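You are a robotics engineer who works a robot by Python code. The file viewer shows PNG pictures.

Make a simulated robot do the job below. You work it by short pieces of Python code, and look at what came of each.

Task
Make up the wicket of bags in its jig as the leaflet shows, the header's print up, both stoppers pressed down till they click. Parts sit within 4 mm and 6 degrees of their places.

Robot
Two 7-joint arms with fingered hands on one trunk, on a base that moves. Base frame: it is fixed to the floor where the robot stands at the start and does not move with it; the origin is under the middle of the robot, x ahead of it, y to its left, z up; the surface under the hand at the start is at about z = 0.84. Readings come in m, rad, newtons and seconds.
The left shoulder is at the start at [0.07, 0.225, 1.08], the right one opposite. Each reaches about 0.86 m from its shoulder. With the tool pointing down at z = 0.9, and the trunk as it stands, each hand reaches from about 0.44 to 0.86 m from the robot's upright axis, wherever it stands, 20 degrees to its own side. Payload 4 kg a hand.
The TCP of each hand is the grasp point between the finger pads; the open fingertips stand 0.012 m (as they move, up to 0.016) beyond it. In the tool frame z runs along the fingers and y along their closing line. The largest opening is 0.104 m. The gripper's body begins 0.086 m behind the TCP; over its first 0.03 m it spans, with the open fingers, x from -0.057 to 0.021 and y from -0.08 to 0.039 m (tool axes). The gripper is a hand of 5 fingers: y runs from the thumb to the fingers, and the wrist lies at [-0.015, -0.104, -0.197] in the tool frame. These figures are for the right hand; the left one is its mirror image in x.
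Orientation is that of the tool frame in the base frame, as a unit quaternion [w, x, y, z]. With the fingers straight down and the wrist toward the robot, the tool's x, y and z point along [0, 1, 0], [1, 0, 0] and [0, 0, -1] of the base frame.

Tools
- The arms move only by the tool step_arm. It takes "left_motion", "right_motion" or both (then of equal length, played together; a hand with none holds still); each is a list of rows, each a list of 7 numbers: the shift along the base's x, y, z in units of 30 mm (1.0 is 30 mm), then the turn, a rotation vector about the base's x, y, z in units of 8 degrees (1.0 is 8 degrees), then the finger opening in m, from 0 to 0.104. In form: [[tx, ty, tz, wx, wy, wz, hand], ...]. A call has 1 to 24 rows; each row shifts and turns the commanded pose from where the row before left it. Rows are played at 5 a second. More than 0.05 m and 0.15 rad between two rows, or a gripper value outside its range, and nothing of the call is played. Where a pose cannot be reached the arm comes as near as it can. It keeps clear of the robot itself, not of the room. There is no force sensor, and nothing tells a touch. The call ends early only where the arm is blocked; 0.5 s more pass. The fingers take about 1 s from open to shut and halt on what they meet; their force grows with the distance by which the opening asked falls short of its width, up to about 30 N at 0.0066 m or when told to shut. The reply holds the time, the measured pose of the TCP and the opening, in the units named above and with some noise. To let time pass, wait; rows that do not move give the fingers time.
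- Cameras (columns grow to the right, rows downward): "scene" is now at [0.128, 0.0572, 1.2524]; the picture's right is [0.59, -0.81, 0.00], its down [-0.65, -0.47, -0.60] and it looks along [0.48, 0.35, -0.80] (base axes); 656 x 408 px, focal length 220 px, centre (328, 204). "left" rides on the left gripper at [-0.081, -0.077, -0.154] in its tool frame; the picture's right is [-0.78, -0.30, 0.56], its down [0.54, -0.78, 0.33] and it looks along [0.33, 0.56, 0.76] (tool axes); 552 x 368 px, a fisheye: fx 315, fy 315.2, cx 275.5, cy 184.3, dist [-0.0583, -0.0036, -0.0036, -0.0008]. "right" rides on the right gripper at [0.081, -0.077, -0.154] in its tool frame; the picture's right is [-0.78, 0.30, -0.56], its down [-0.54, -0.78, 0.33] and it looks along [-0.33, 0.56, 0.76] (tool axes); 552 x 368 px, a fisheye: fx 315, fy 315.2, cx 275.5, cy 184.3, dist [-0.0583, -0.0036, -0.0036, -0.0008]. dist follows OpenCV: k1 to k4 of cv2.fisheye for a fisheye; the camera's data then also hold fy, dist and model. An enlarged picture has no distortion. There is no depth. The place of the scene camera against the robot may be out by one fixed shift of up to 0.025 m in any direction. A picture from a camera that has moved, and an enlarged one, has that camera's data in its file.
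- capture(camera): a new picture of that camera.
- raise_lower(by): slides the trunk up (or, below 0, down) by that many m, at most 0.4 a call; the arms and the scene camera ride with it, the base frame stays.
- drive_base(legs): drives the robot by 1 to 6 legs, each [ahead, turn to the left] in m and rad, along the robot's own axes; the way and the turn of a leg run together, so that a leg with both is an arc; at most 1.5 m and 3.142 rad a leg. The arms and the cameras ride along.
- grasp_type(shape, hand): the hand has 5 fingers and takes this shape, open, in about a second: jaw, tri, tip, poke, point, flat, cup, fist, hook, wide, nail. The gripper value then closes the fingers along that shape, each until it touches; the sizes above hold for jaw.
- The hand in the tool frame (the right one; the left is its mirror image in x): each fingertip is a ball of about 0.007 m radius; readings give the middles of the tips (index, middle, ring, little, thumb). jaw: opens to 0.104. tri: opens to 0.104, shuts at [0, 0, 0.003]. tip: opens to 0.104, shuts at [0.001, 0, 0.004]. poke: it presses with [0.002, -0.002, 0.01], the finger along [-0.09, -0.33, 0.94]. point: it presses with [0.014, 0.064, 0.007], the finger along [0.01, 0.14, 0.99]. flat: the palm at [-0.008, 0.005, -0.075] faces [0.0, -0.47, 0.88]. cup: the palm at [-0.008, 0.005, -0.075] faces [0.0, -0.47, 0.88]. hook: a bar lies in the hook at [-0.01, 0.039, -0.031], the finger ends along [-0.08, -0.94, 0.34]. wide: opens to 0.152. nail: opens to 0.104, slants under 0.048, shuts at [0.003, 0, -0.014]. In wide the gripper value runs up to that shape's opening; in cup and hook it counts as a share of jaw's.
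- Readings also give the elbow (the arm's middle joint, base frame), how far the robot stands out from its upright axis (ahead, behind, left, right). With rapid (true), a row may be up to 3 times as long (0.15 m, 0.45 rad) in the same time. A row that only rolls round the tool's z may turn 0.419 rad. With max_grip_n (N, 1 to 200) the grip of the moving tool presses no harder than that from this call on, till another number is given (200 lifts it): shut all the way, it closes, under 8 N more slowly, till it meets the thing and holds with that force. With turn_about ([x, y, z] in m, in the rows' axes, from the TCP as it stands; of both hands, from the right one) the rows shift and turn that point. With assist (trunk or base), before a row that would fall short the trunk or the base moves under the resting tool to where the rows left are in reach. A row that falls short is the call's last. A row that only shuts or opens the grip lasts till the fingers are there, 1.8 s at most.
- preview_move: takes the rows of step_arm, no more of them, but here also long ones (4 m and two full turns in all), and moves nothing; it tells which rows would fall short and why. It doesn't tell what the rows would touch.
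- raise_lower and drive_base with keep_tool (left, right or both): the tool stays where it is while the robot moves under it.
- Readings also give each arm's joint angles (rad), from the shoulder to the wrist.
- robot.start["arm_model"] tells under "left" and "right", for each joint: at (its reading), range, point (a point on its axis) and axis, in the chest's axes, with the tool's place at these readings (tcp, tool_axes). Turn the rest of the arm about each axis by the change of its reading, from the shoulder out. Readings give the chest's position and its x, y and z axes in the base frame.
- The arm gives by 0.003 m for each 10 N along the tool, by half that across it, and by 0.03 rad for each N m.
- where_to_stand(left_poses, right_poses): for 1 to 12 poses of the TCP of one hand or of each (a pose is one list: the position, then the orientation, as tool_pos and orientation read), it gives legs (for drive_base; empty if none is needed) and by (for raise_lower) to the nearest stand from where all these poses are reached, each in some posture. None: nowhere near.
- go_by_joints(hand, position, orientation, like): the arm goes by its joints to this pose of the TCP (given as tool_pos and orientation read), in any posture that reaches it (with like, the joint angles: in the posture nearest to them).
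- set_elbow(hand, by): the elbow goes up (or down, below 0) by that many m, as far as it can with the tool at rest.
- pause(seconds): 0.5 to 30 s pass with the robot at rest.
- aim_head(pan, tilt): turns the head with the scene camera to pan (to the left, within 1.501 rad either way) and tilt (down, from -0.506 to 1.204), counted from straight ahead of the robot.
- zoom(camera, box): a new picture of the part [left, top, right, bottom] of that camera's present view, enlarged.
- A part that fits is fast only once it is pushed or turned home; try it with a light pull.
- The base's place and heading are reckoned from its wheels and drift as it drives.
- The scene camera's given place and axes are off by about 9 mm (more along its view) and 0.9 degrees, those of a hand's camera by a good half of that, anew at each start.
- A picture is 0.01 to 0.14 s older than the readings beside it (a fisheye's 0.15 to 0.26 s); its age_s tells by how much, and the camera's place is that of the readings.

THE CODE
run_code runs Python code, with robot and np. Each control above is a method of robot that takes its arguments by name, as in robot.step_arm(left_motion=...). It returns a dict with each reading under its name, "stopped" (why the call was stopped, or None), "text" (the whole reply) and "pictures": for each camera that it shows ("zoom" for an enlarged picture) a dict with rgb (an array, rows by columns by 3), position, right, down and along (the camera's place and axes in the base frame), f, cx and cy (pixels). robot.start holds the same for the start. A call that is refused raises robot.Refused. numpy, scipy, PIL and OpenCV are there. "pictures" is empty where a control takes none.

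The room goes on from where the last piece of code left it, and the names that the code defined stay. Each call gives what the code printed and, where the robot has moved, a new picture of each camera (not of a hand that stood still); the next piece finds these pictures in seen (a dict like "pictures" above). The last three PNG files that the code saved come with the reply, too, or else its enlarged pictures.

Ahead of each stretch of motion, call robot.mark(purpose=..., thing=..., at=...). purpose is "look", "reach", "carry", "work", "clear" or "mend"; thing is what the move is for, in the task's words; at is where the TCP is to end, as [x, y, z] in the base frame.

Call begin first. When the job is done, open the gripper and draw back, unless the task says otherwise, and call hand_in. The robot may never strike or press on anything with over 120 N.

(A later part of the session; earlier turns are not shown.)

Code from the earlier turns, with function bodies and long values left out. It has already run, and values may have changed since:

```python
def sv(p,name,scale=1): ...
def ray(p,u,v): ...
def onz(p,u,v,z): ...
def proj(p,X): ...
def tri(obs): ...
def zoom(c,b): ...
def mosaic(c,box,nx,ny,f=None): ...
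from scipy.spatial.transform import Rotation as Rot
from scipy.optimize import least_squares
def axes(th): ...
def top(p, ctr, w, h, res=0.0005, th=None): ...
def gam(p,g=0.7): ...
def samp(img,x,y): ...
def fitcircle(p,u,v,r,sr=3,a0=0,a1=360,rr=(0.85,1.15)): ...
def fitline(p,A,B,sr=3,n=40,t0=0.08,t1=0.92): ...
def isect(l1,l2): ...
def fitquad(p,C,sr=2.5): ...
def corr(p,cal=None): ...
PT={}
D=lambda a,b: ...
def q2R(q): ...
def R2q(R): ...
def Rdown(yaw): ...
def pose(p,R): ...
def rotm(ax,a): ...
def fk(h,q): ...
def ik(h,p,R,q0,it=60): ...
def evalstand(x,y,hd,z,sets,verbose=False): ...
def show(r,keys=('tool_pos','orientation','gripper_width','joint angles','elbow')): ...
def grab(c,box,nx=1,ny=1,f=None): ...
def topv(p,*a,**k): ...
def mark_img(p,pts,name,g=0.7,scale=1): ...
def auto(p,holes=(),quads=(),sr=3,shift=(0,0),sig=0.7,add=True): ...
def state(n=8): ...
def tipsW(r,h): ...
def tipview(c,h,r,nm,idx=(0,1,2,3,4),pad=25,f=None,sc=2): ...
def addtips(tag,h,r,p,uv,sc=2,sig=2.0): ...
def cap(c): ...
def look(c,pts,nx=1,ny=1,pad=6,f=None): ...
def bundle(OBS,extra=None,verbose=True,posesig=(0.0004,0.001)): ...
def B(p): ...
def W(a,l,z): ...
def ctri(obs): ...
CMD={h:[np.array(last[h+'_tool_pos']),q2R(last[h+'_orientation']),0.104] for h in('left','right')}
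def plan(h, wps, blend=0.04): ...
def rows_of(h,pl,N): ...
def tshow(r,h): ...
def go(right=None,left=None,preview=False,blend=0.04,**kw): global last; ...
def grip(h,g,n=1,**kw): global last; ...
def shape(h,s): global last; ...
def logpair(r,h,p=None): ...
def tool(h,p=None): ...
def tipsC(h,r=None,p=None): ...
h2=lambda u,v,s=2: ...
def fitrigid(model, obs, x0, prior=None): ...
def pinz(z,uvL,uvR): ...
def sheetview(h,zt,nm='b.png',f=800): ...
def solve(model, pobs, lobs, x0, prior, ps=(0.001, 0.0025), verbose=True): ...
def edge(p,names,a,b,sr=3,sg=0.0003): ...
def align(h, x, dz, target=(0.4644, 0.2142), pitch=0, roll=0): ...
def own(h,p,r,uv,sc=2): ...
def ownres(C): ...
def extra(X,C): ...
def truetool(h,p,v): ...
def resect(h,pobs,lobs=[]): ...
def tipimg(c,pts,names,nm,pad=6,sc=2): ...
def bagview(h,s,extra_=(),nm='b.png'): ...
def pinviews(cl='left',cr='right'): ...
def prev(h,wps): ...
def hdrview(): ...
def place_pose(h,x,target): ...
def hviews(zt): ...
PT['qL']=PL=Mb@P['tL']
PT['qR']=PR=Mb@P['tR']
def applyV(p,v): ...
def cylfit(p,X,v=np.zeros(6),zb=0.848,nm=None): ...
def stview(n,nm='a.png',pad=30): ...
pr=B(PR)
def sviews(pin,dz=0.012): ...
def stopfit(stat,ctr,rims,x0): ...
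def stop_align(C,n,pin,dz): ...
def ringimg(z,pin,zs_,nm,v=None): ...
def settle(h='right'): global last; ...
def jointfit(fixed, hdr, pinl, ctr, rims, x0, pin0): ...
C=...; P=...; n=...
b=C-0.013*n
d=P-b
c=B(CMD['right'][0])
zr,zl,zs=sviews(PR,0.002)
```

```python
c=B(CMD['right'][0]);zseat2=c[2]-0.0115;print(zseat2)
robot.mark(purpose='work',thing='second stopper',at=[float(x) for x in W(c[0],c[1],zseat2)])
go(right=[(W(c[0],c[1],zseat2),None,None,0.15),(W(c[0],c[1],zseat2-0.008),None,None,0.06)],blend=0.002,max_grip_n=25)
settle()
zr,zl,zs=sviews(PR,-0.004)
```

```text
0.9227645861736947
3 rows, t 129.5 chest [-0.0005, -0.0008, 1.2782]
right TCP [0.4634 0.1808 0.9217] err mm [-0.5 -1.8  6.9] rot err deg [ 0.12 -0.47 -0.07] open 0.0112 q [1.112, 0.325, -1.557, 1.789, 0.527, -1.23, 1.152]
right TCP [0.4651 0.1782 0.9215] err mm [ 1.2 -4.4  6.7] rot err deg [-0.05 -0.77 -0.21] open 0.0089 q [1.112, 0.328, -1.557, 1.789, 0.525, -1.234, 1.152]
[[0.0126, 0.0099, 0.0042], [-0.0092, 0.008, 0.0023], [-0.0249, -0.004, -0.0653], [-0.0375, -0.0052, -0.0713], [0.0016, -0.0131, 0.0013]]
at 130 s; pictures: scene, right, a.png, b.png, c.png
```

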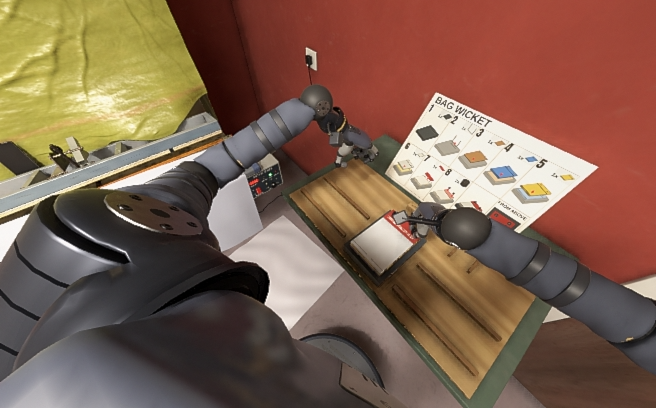

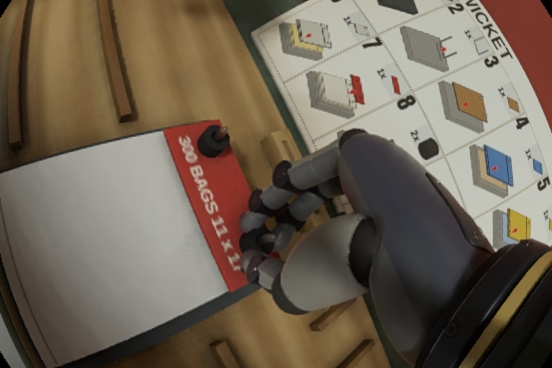

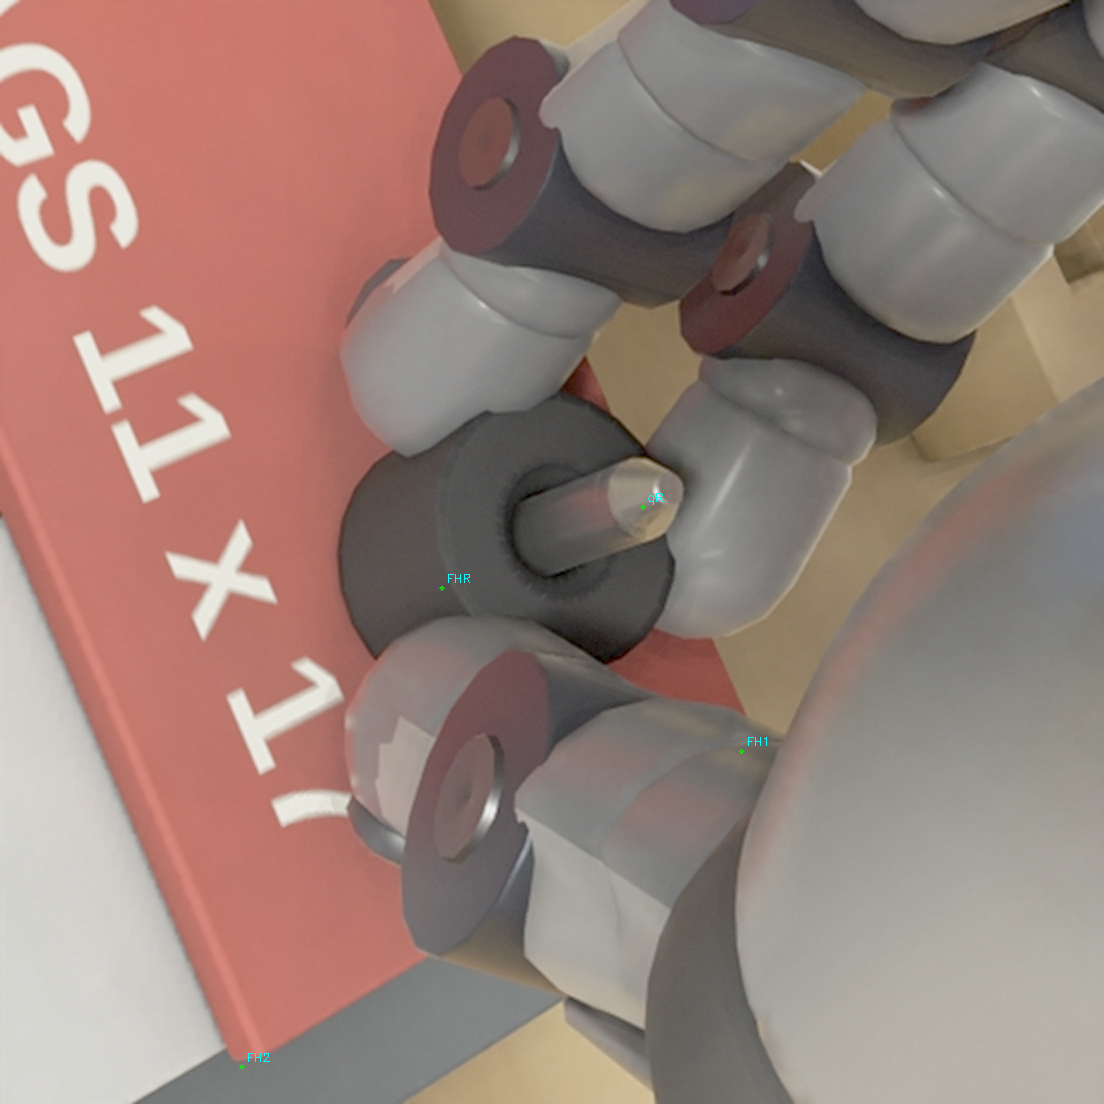

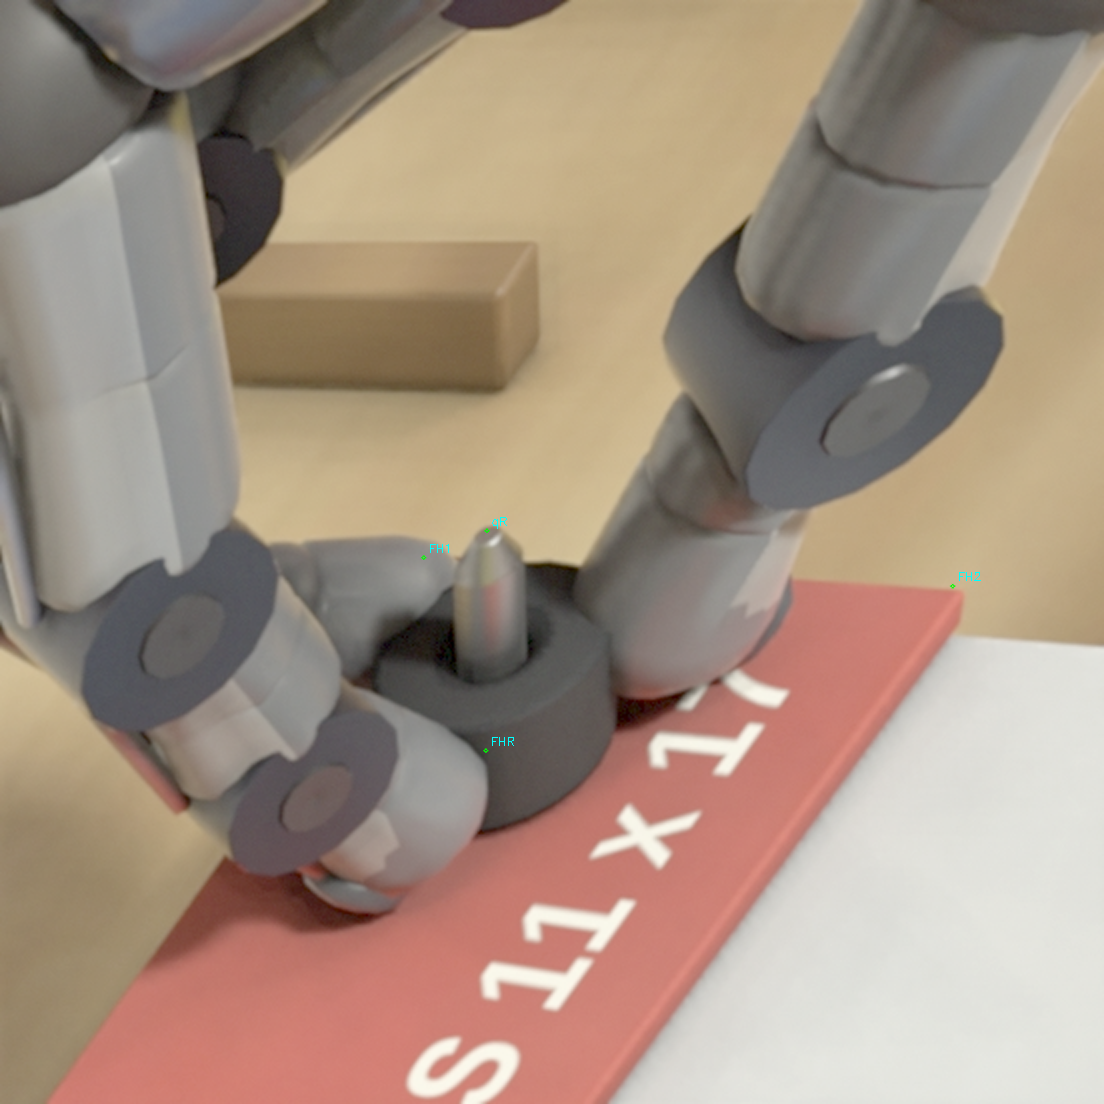

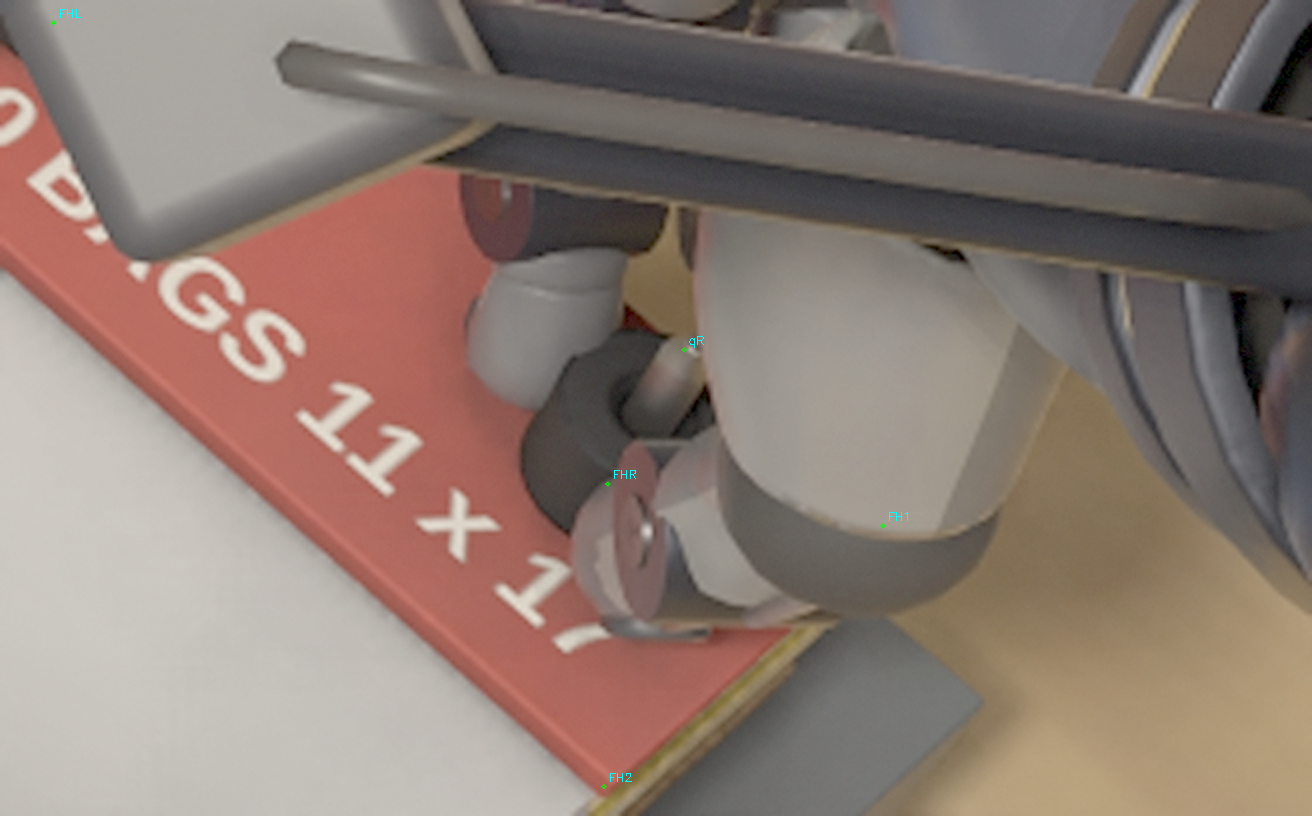

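```python
zl_a=zl;zr_a=zr
go(right=[(W(c[0],c[1],zseat2-0.013),None,None,0.06)])
settle()
zr,zl,zs=sviews(PR,-0.004)
```

```text
1 rows, t 130.7 chest [0.0003, -0.0021, 1.2786]
right TCP [0.4666 0.1779 0.9207] err mm [ 2.7 -4.7 10.9] rot err deg [ 0.34 -1.   -0.11] open 0.0095 q [1.119, 0.328, -1.571, 1.785, 0.518, -1.216, 1.162]
right TCP [0.4667 0.178  0.9207] err mm [ 2.8 -4.6 10.9] rot err deg [ 0.5  -0.96  0.04] open 0.0095 q [1.119, 0.33, -1.571, 1.785, 0.518, -1.216, 1.162]
[[0.0091, 0.0121, 0.0034], [-0.0096, 0.0066, 0.0016], [-0.0249, -0.004, -0.0653], [-0.0375, -0.0052, -0.0713], [0.0016, -0.0131, 0.0013]]
at 131 s; pictures: scene, a.png, b.png, c.png
```

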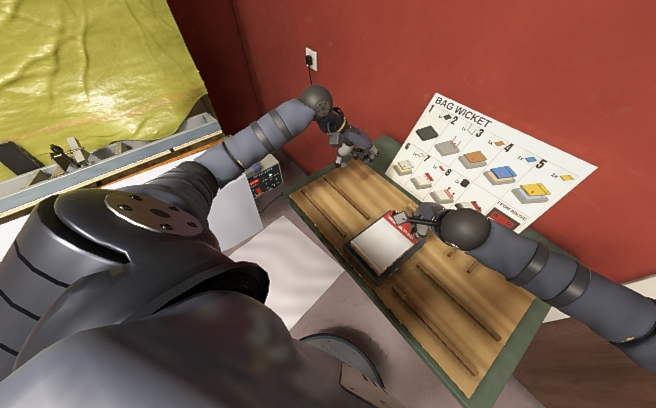

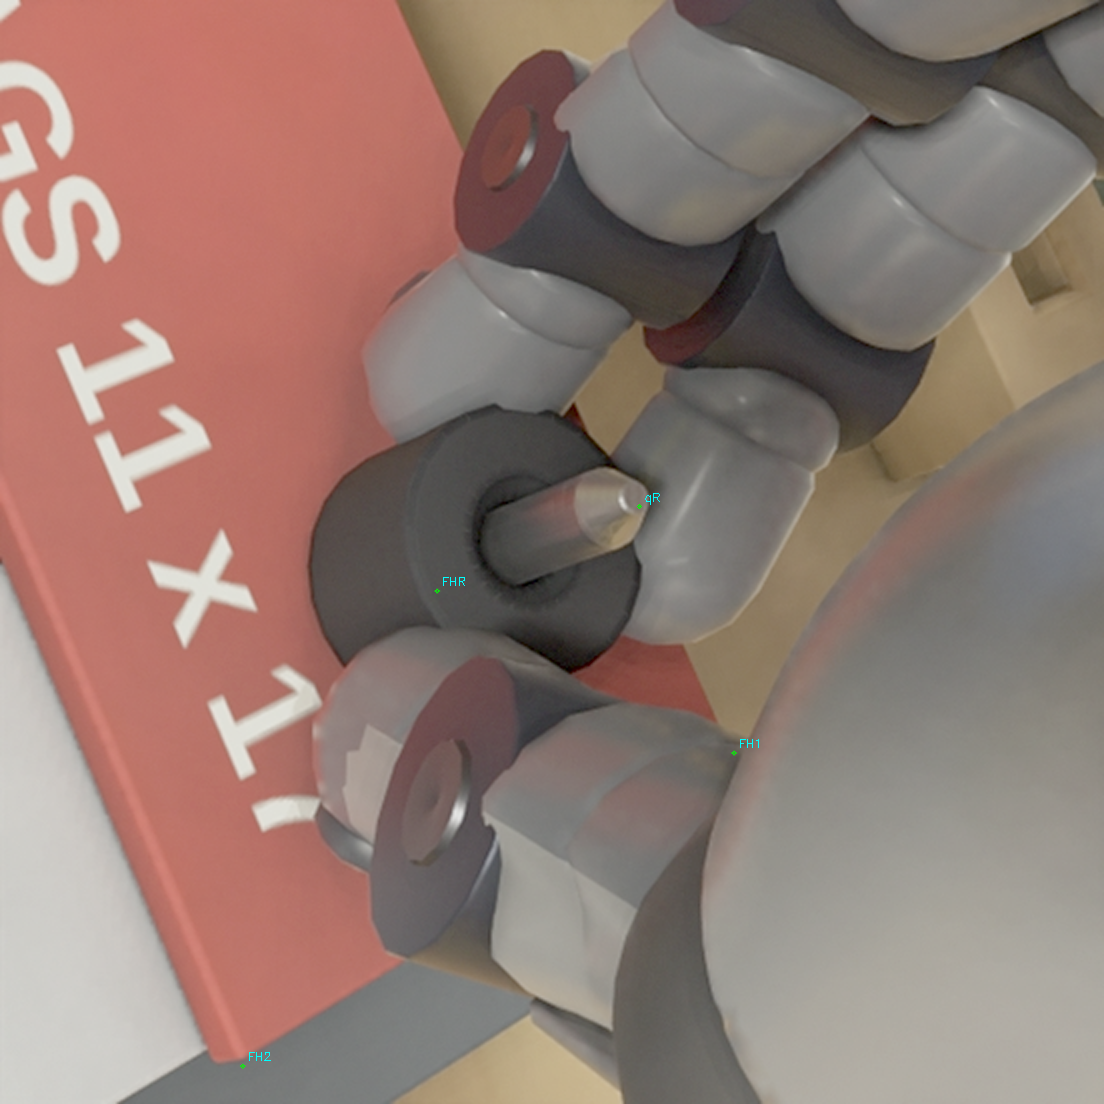

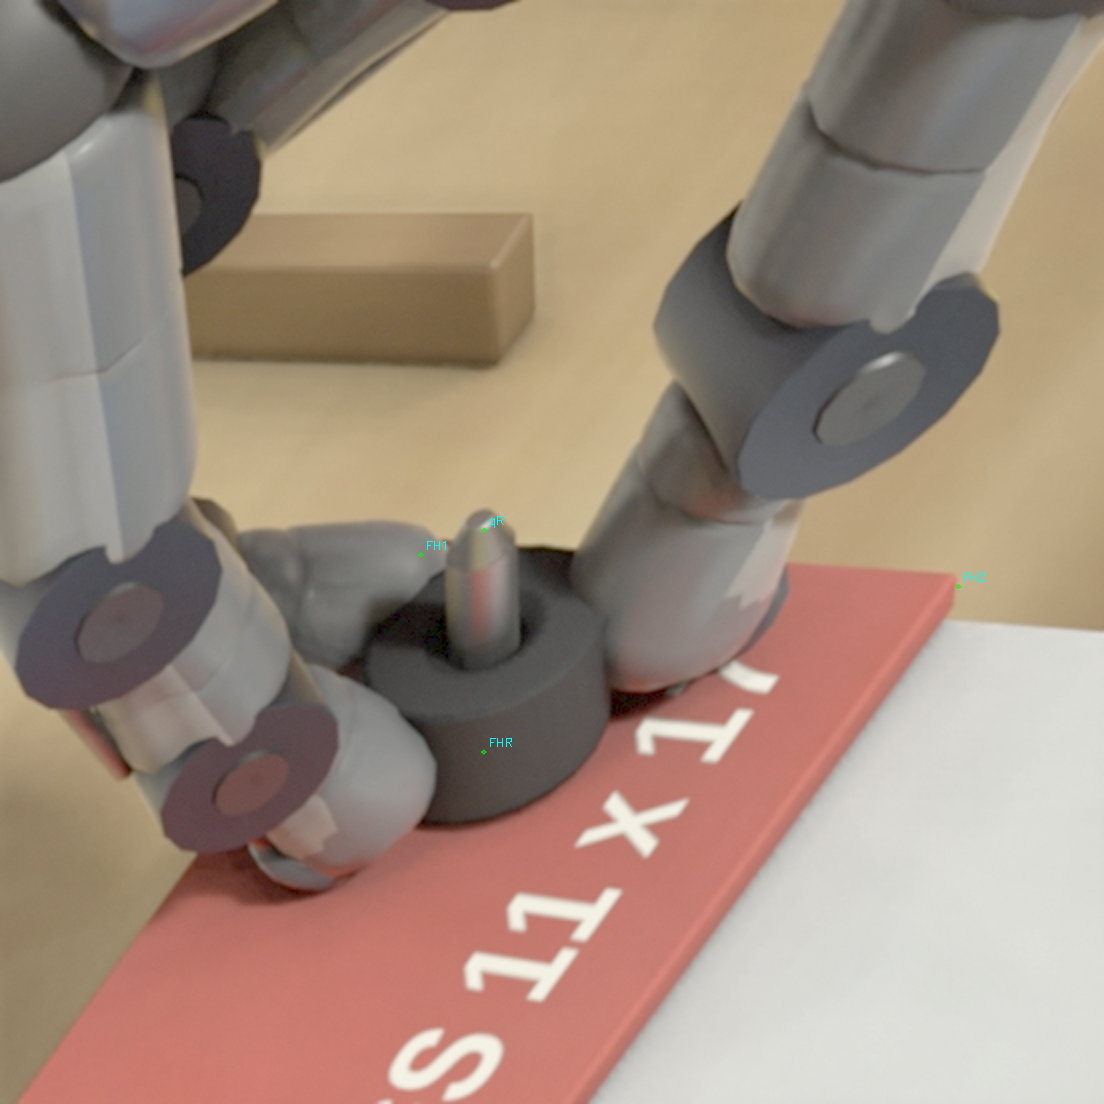

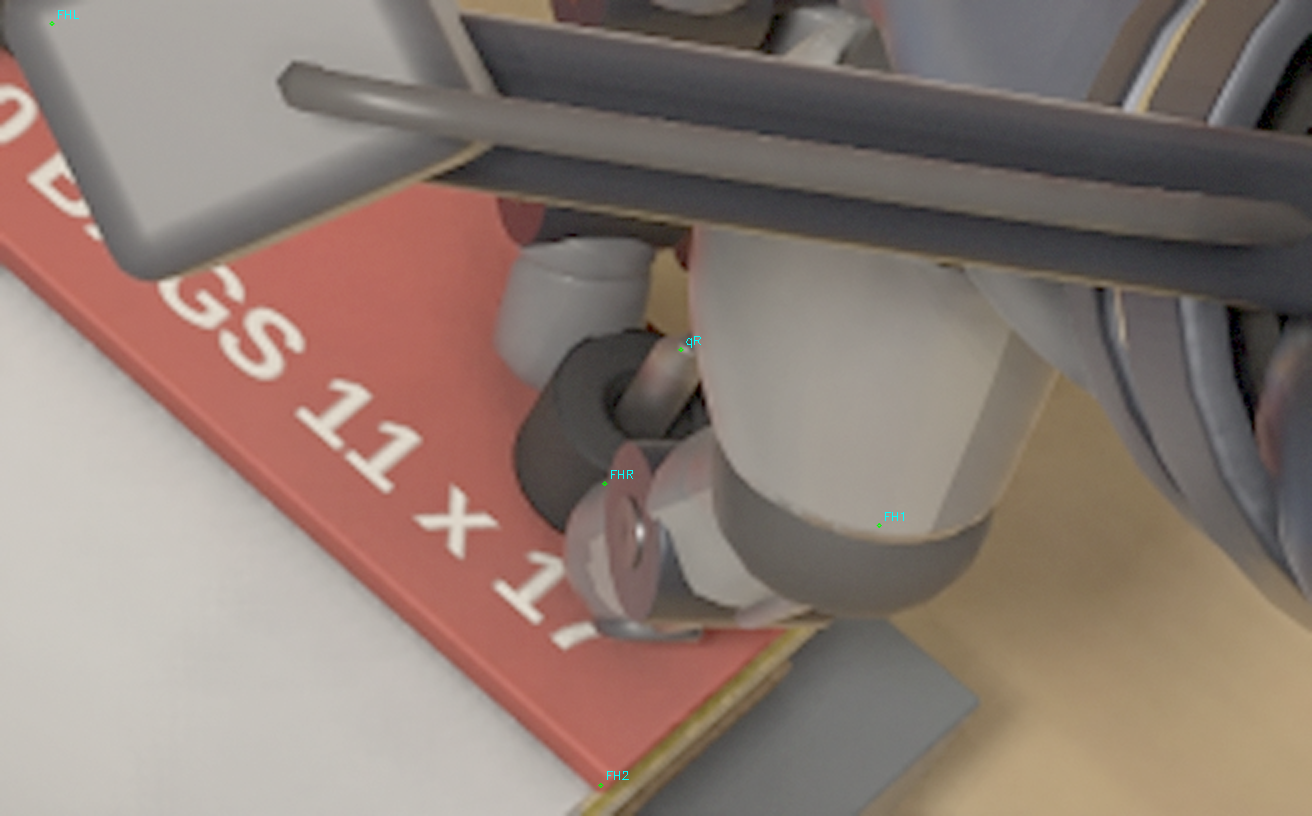

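```python
zl_b=zl;zr_b=zr
robot.mark(purpose='work',thing='second stopper',at=[float(x) for x in W(c[0],c[1],zseat2+0.001)])
go(right=[(W(c[0]+0.001,c[1]-0.001,zseat2+0.001),None,None,0.12)])
settle()
zr,zl,zs=sviews(PR,-0.004)
```

```text
2 rows, t 131.9 chest [0.0009, 0.0004, 1.2778]
right TCP [0.4669 0.1789 0.9233] err mm [ 2.  -2.7 -0.5] rot err deg [-0.17 -0.3  -0.07] open 0.0092 q [1.126, 0.332, -1.564, 1.794, 0.541, -1.234, 1.154]
right TCP [0.4655 0.1798 0.923 ] err mm [ 0.6 -1.8 -0.8] rot err deg [-0.12 -0.2  -0.07] open 0.0092 q [1.126, 0.33, -1.562, 1.794, 0.543, -1.234, 1.154]
[[0.0089, 0.013, 0.0046], [-0.0079, 0.0083, 0.0034], [-0.0249, -0.004, -0.0653], [-0.0375, -0.0052, -0.0713], [0.0016, -0.0131, 0.0013]]
at 132 s; pictures: scene, a.png, b.png, c.png
```

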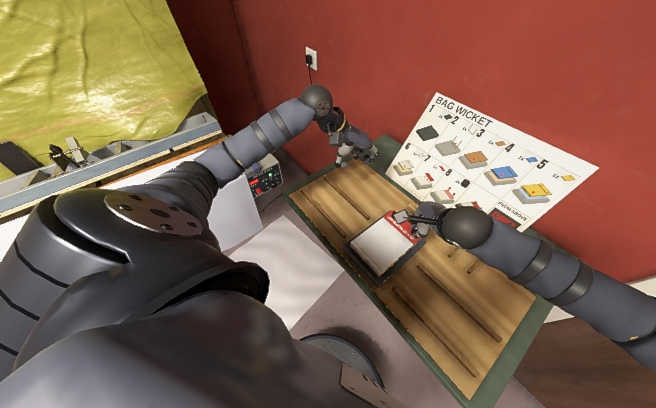

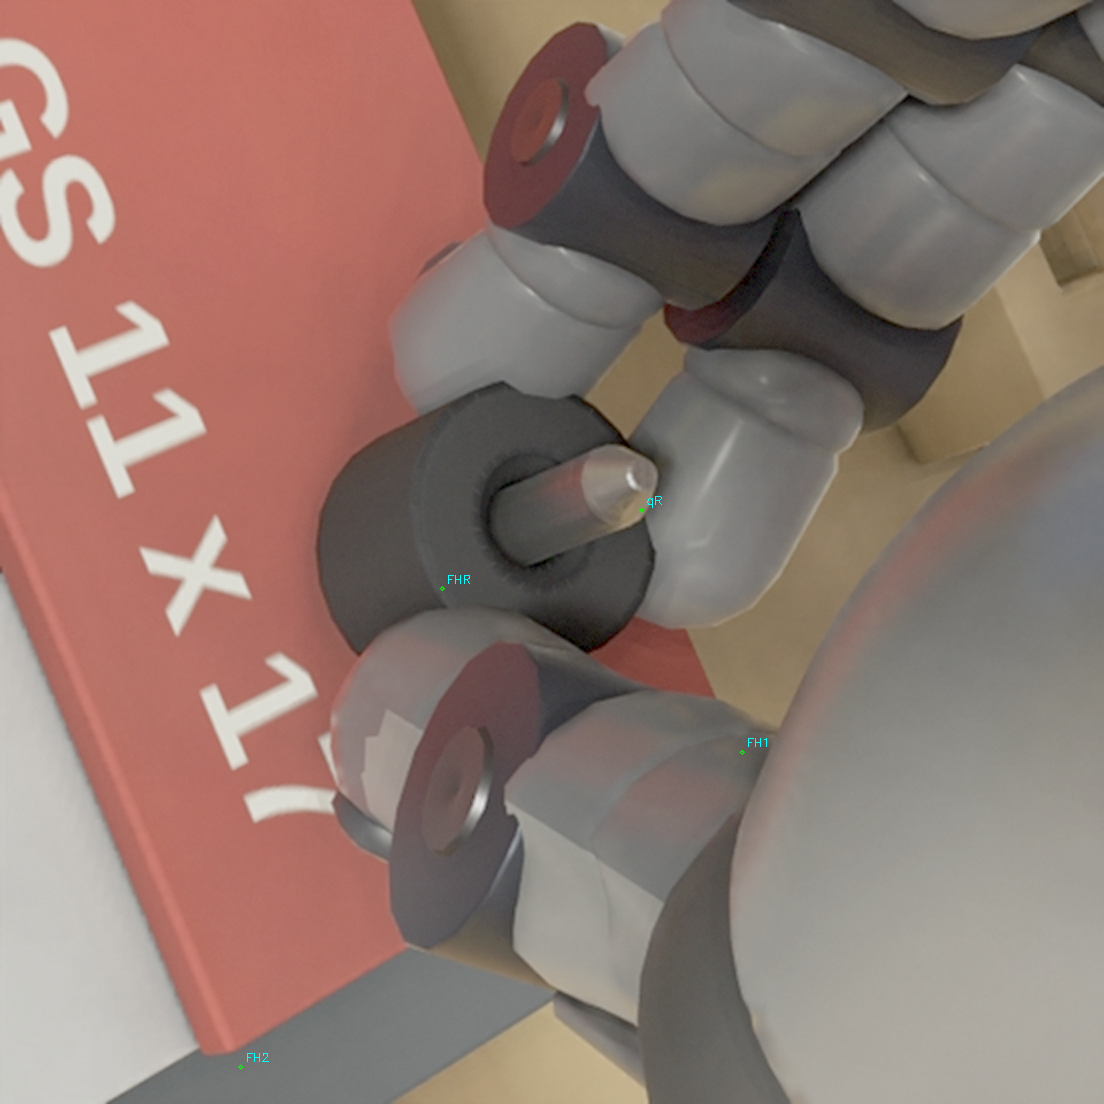

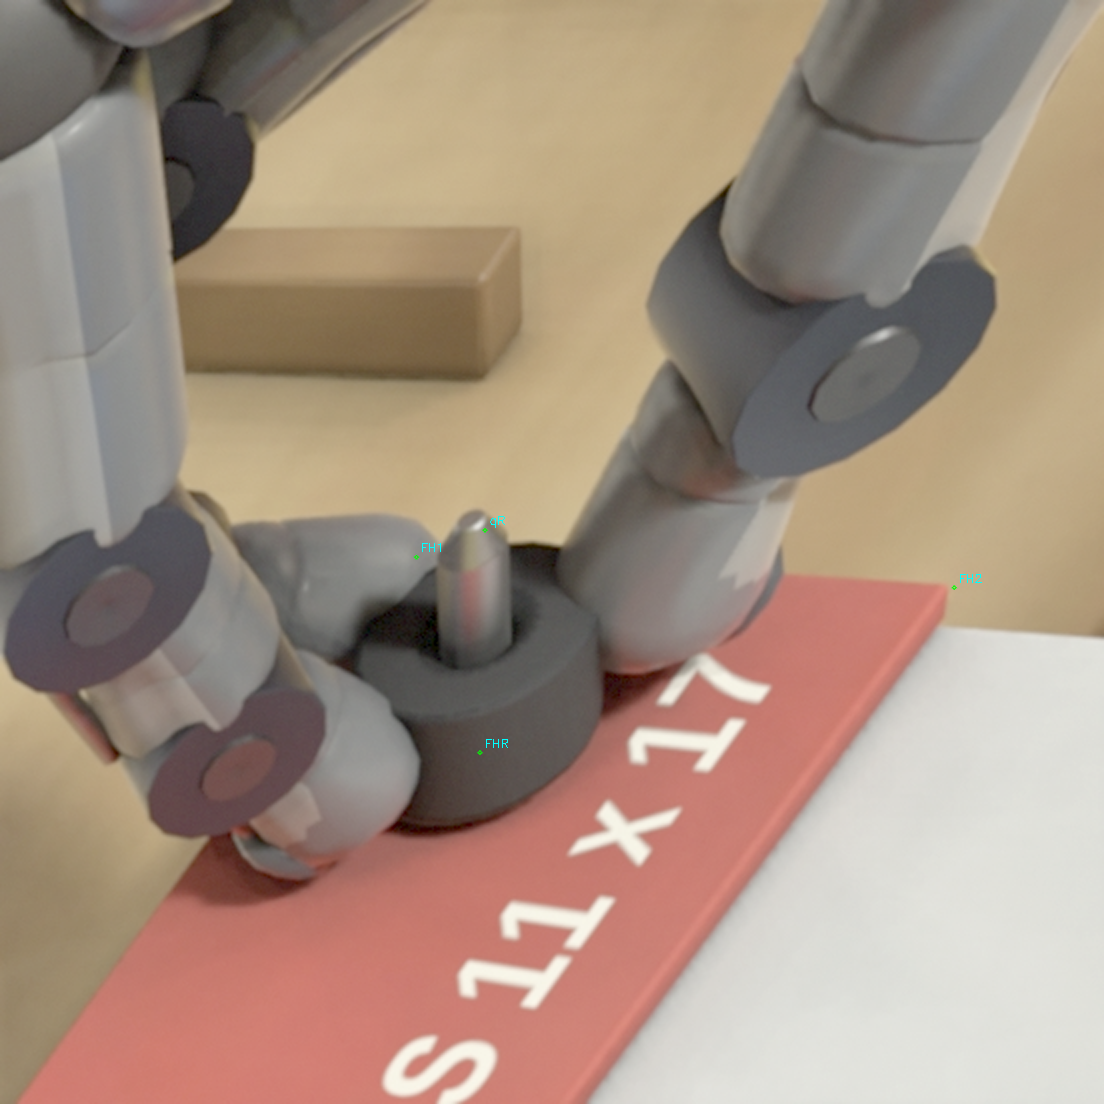

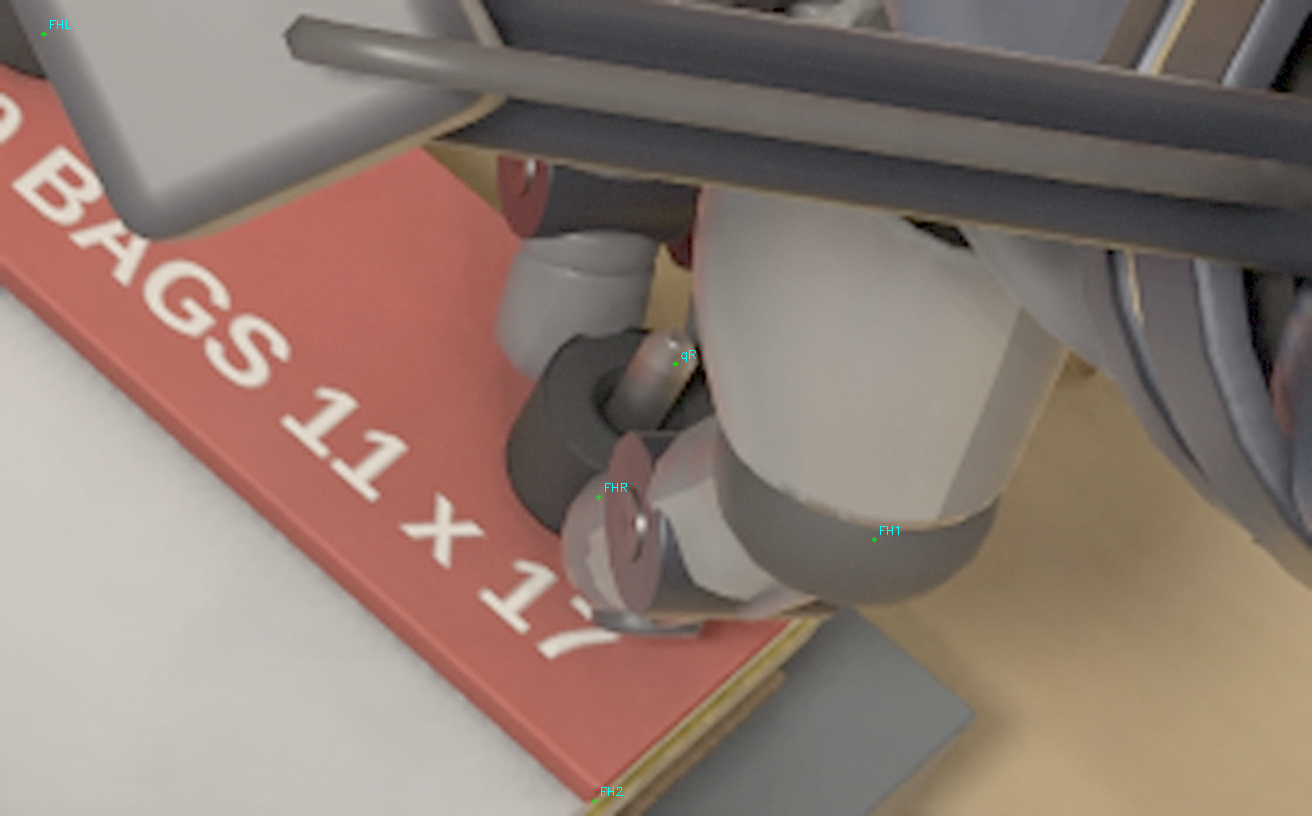

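```python
def both(nm):
    Cc=[p+W(a,l,zz) for p in(PL,PR) for a in(-.014,.014) for l in(-.012,.012) for zz in(-.028,.006)]
    z=look('left',Cc,pad=2);mark_img(z,{},nm,scale=2,g=.5);return z
b0=both('a.png')
go(right=[(W(c[0]+0.001,c[1]-0.001,zseat2+0.004),None,None,0.08)])
settle()
b1=both('b.png')
zr=look('right',[p+W(a,l,zz) for p in(PL,PR) for a in(-.02,.02) for l in(-.02,.02) for zz in(-.028,.006)],pad=2);mark_img(zr,{},'c.png',scale=2,g=.5)
```

```text
1 rows, t 133.1 chest [0.0005, 0.0002, 1.2782]
right TCP [0.4644 0.1804 0.9276] err mm [-0.5 -1.2  0.8] rot err deg [-0.12 -0.2   0.04] open 0.0091 q [1.131, 0.328, -1.559, 1.799, 0.55, -1.239, 1.152]
right TCP [0.4606 0.1828 0.9292] err mm [-4.3  1.2  2.4] rot err deg [ 0.04 -0.16  0.3 ] open 0.0046 q [1.131, 0.328, -1.557, 1.805, 0.553, -1.241, 1.154]
[[0.0116, 0.0091, 0.0037], [-0.0094, -0.0051, -0.0041], [-0.0249, -0.004, -0.0653], [-0.0375, -0.0052, -0.0713], [0.0008, -0.0063, -0.0002]]
at 134 s; pictures: scene, right, a.png, b.png, c.png
```

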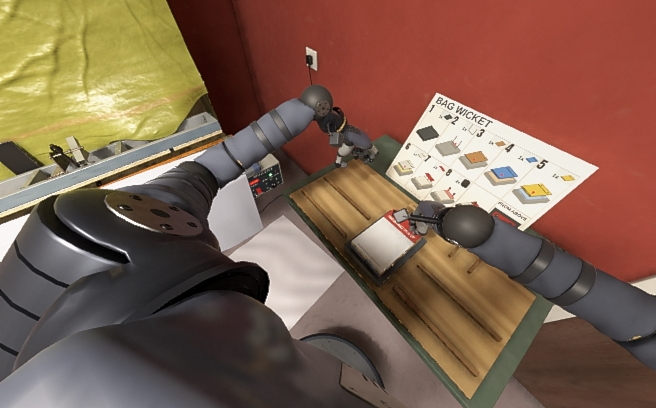

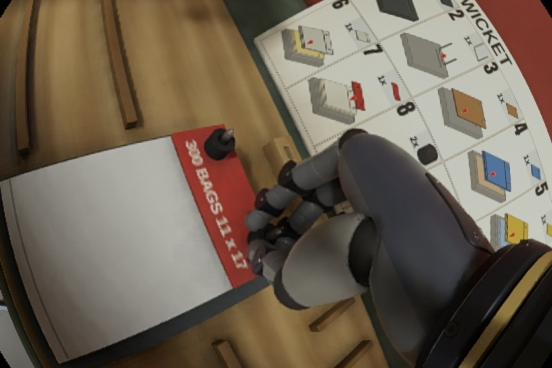

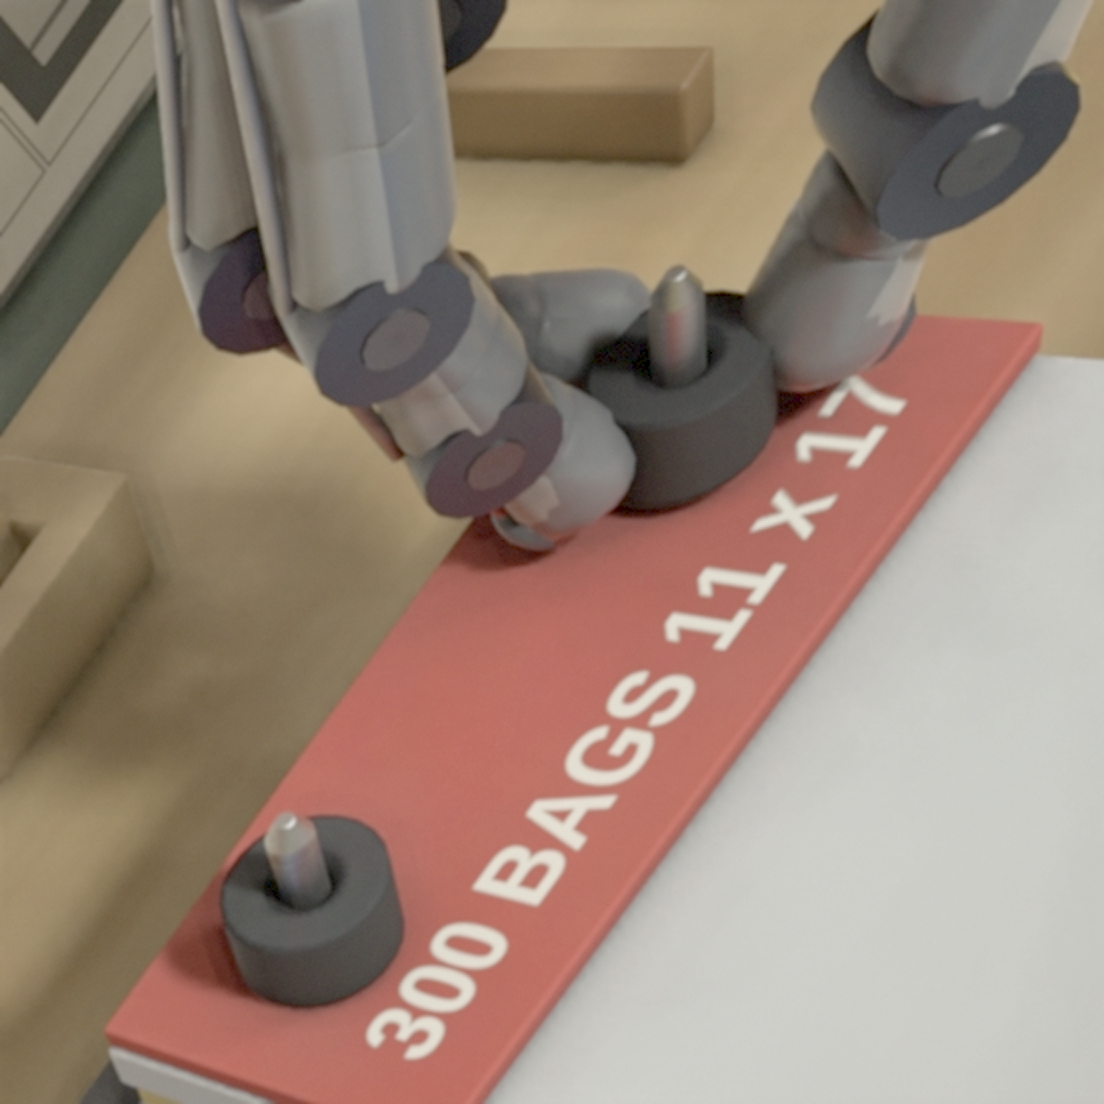

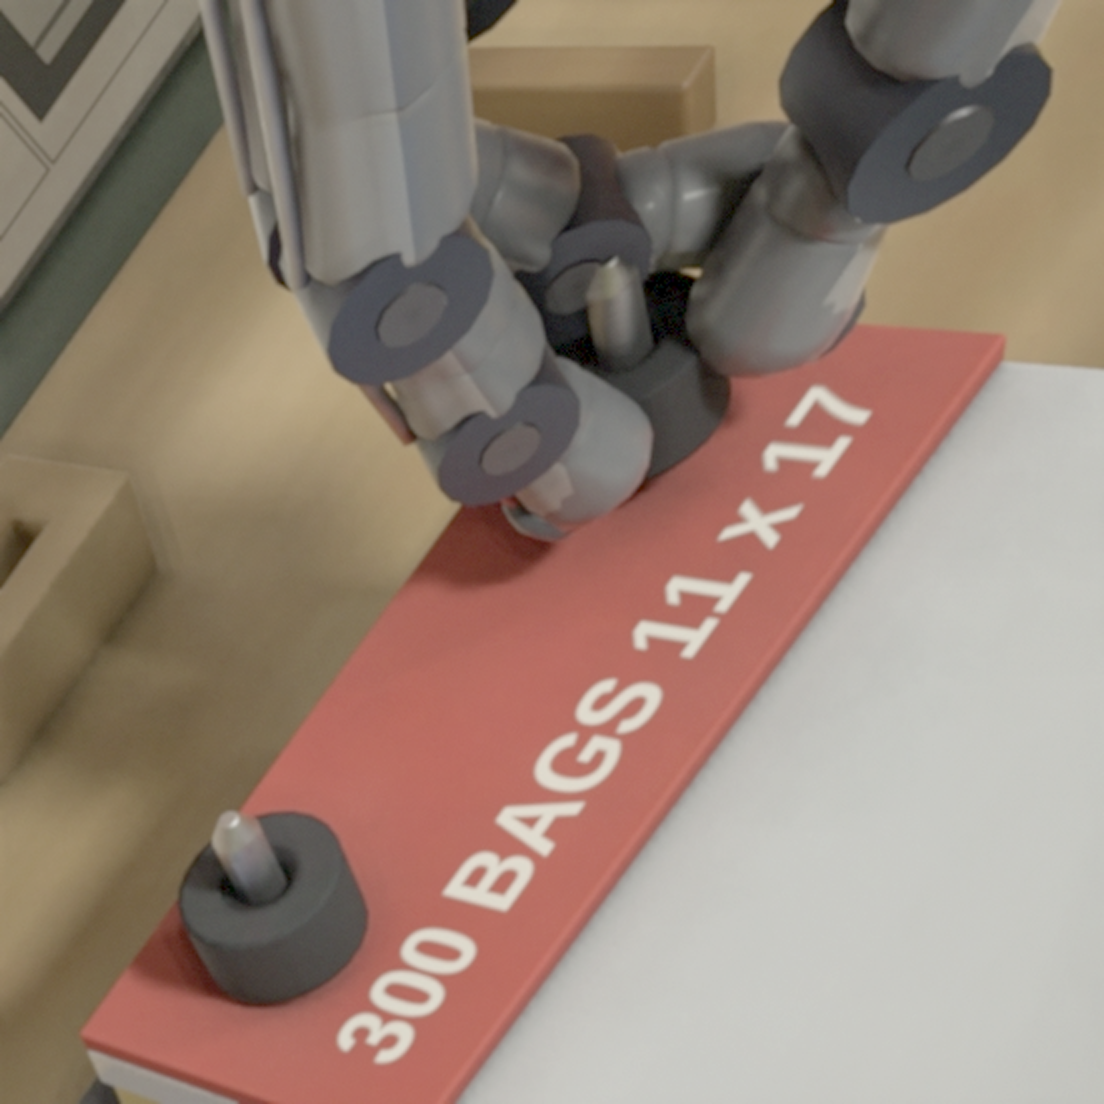

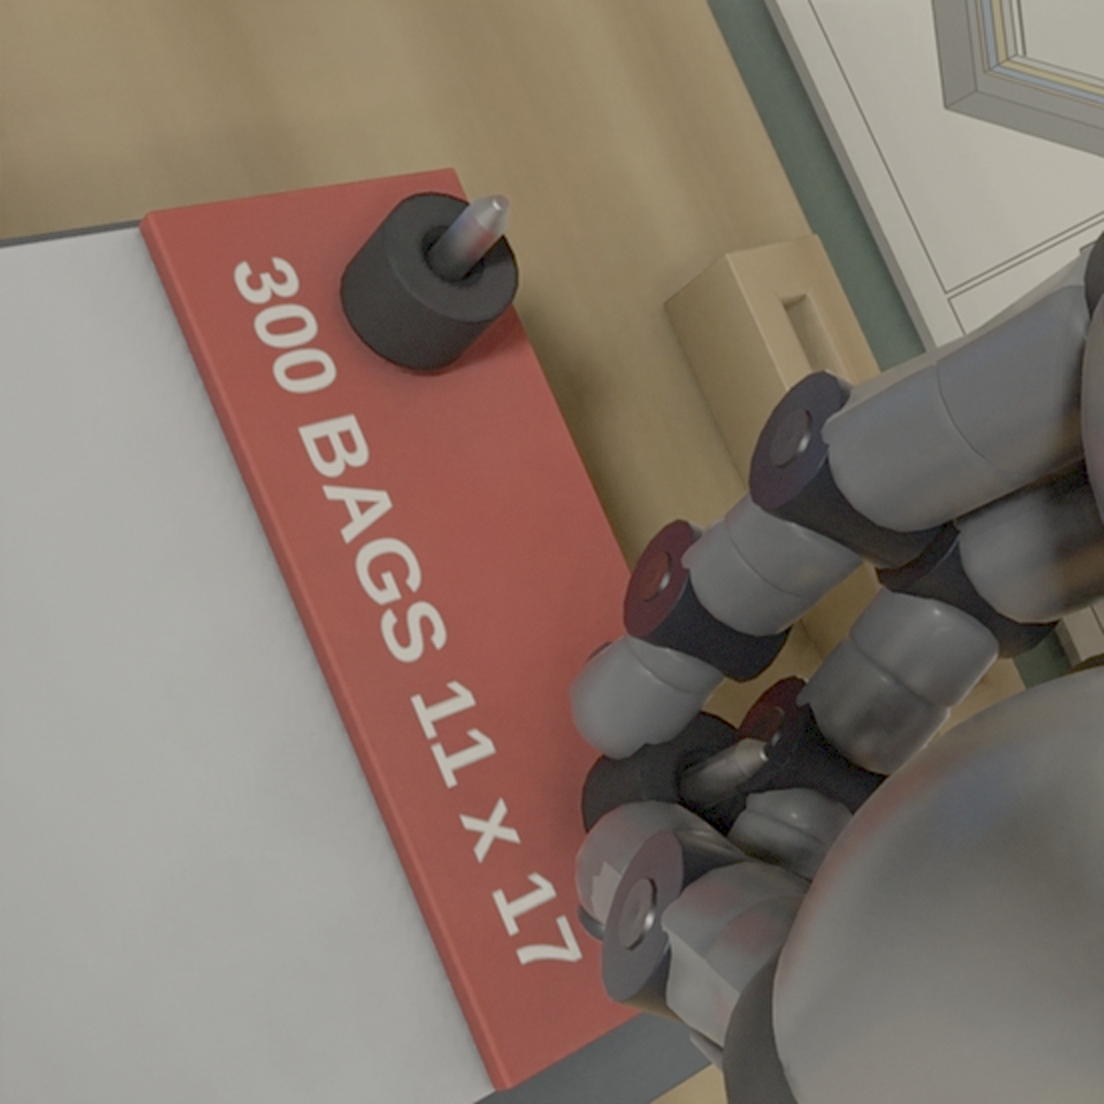

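```python
zr,zl,zs=sviews(PR+W(0.004,0,0),0.004)
tp=tipsC('right');print([B(x) for x in tp]);t,R=tool('right');print(B(t),B(CMD['right'][0]))
```

```text
[array([0.4594, 0.1927, 0.9254]), array([0.4621, 0.1676, 0.9332]), array([0.473 , 0.1566, 0.9945]), array([0.4803, 0.1462, 1.0005]), array([0.4546, 0.1746, 0.9293])]
[0.46   0.178  0.9291] [0.4649 0.1816 0.9268]
at 134 s; pictures: a.png, b.png, c.png
```

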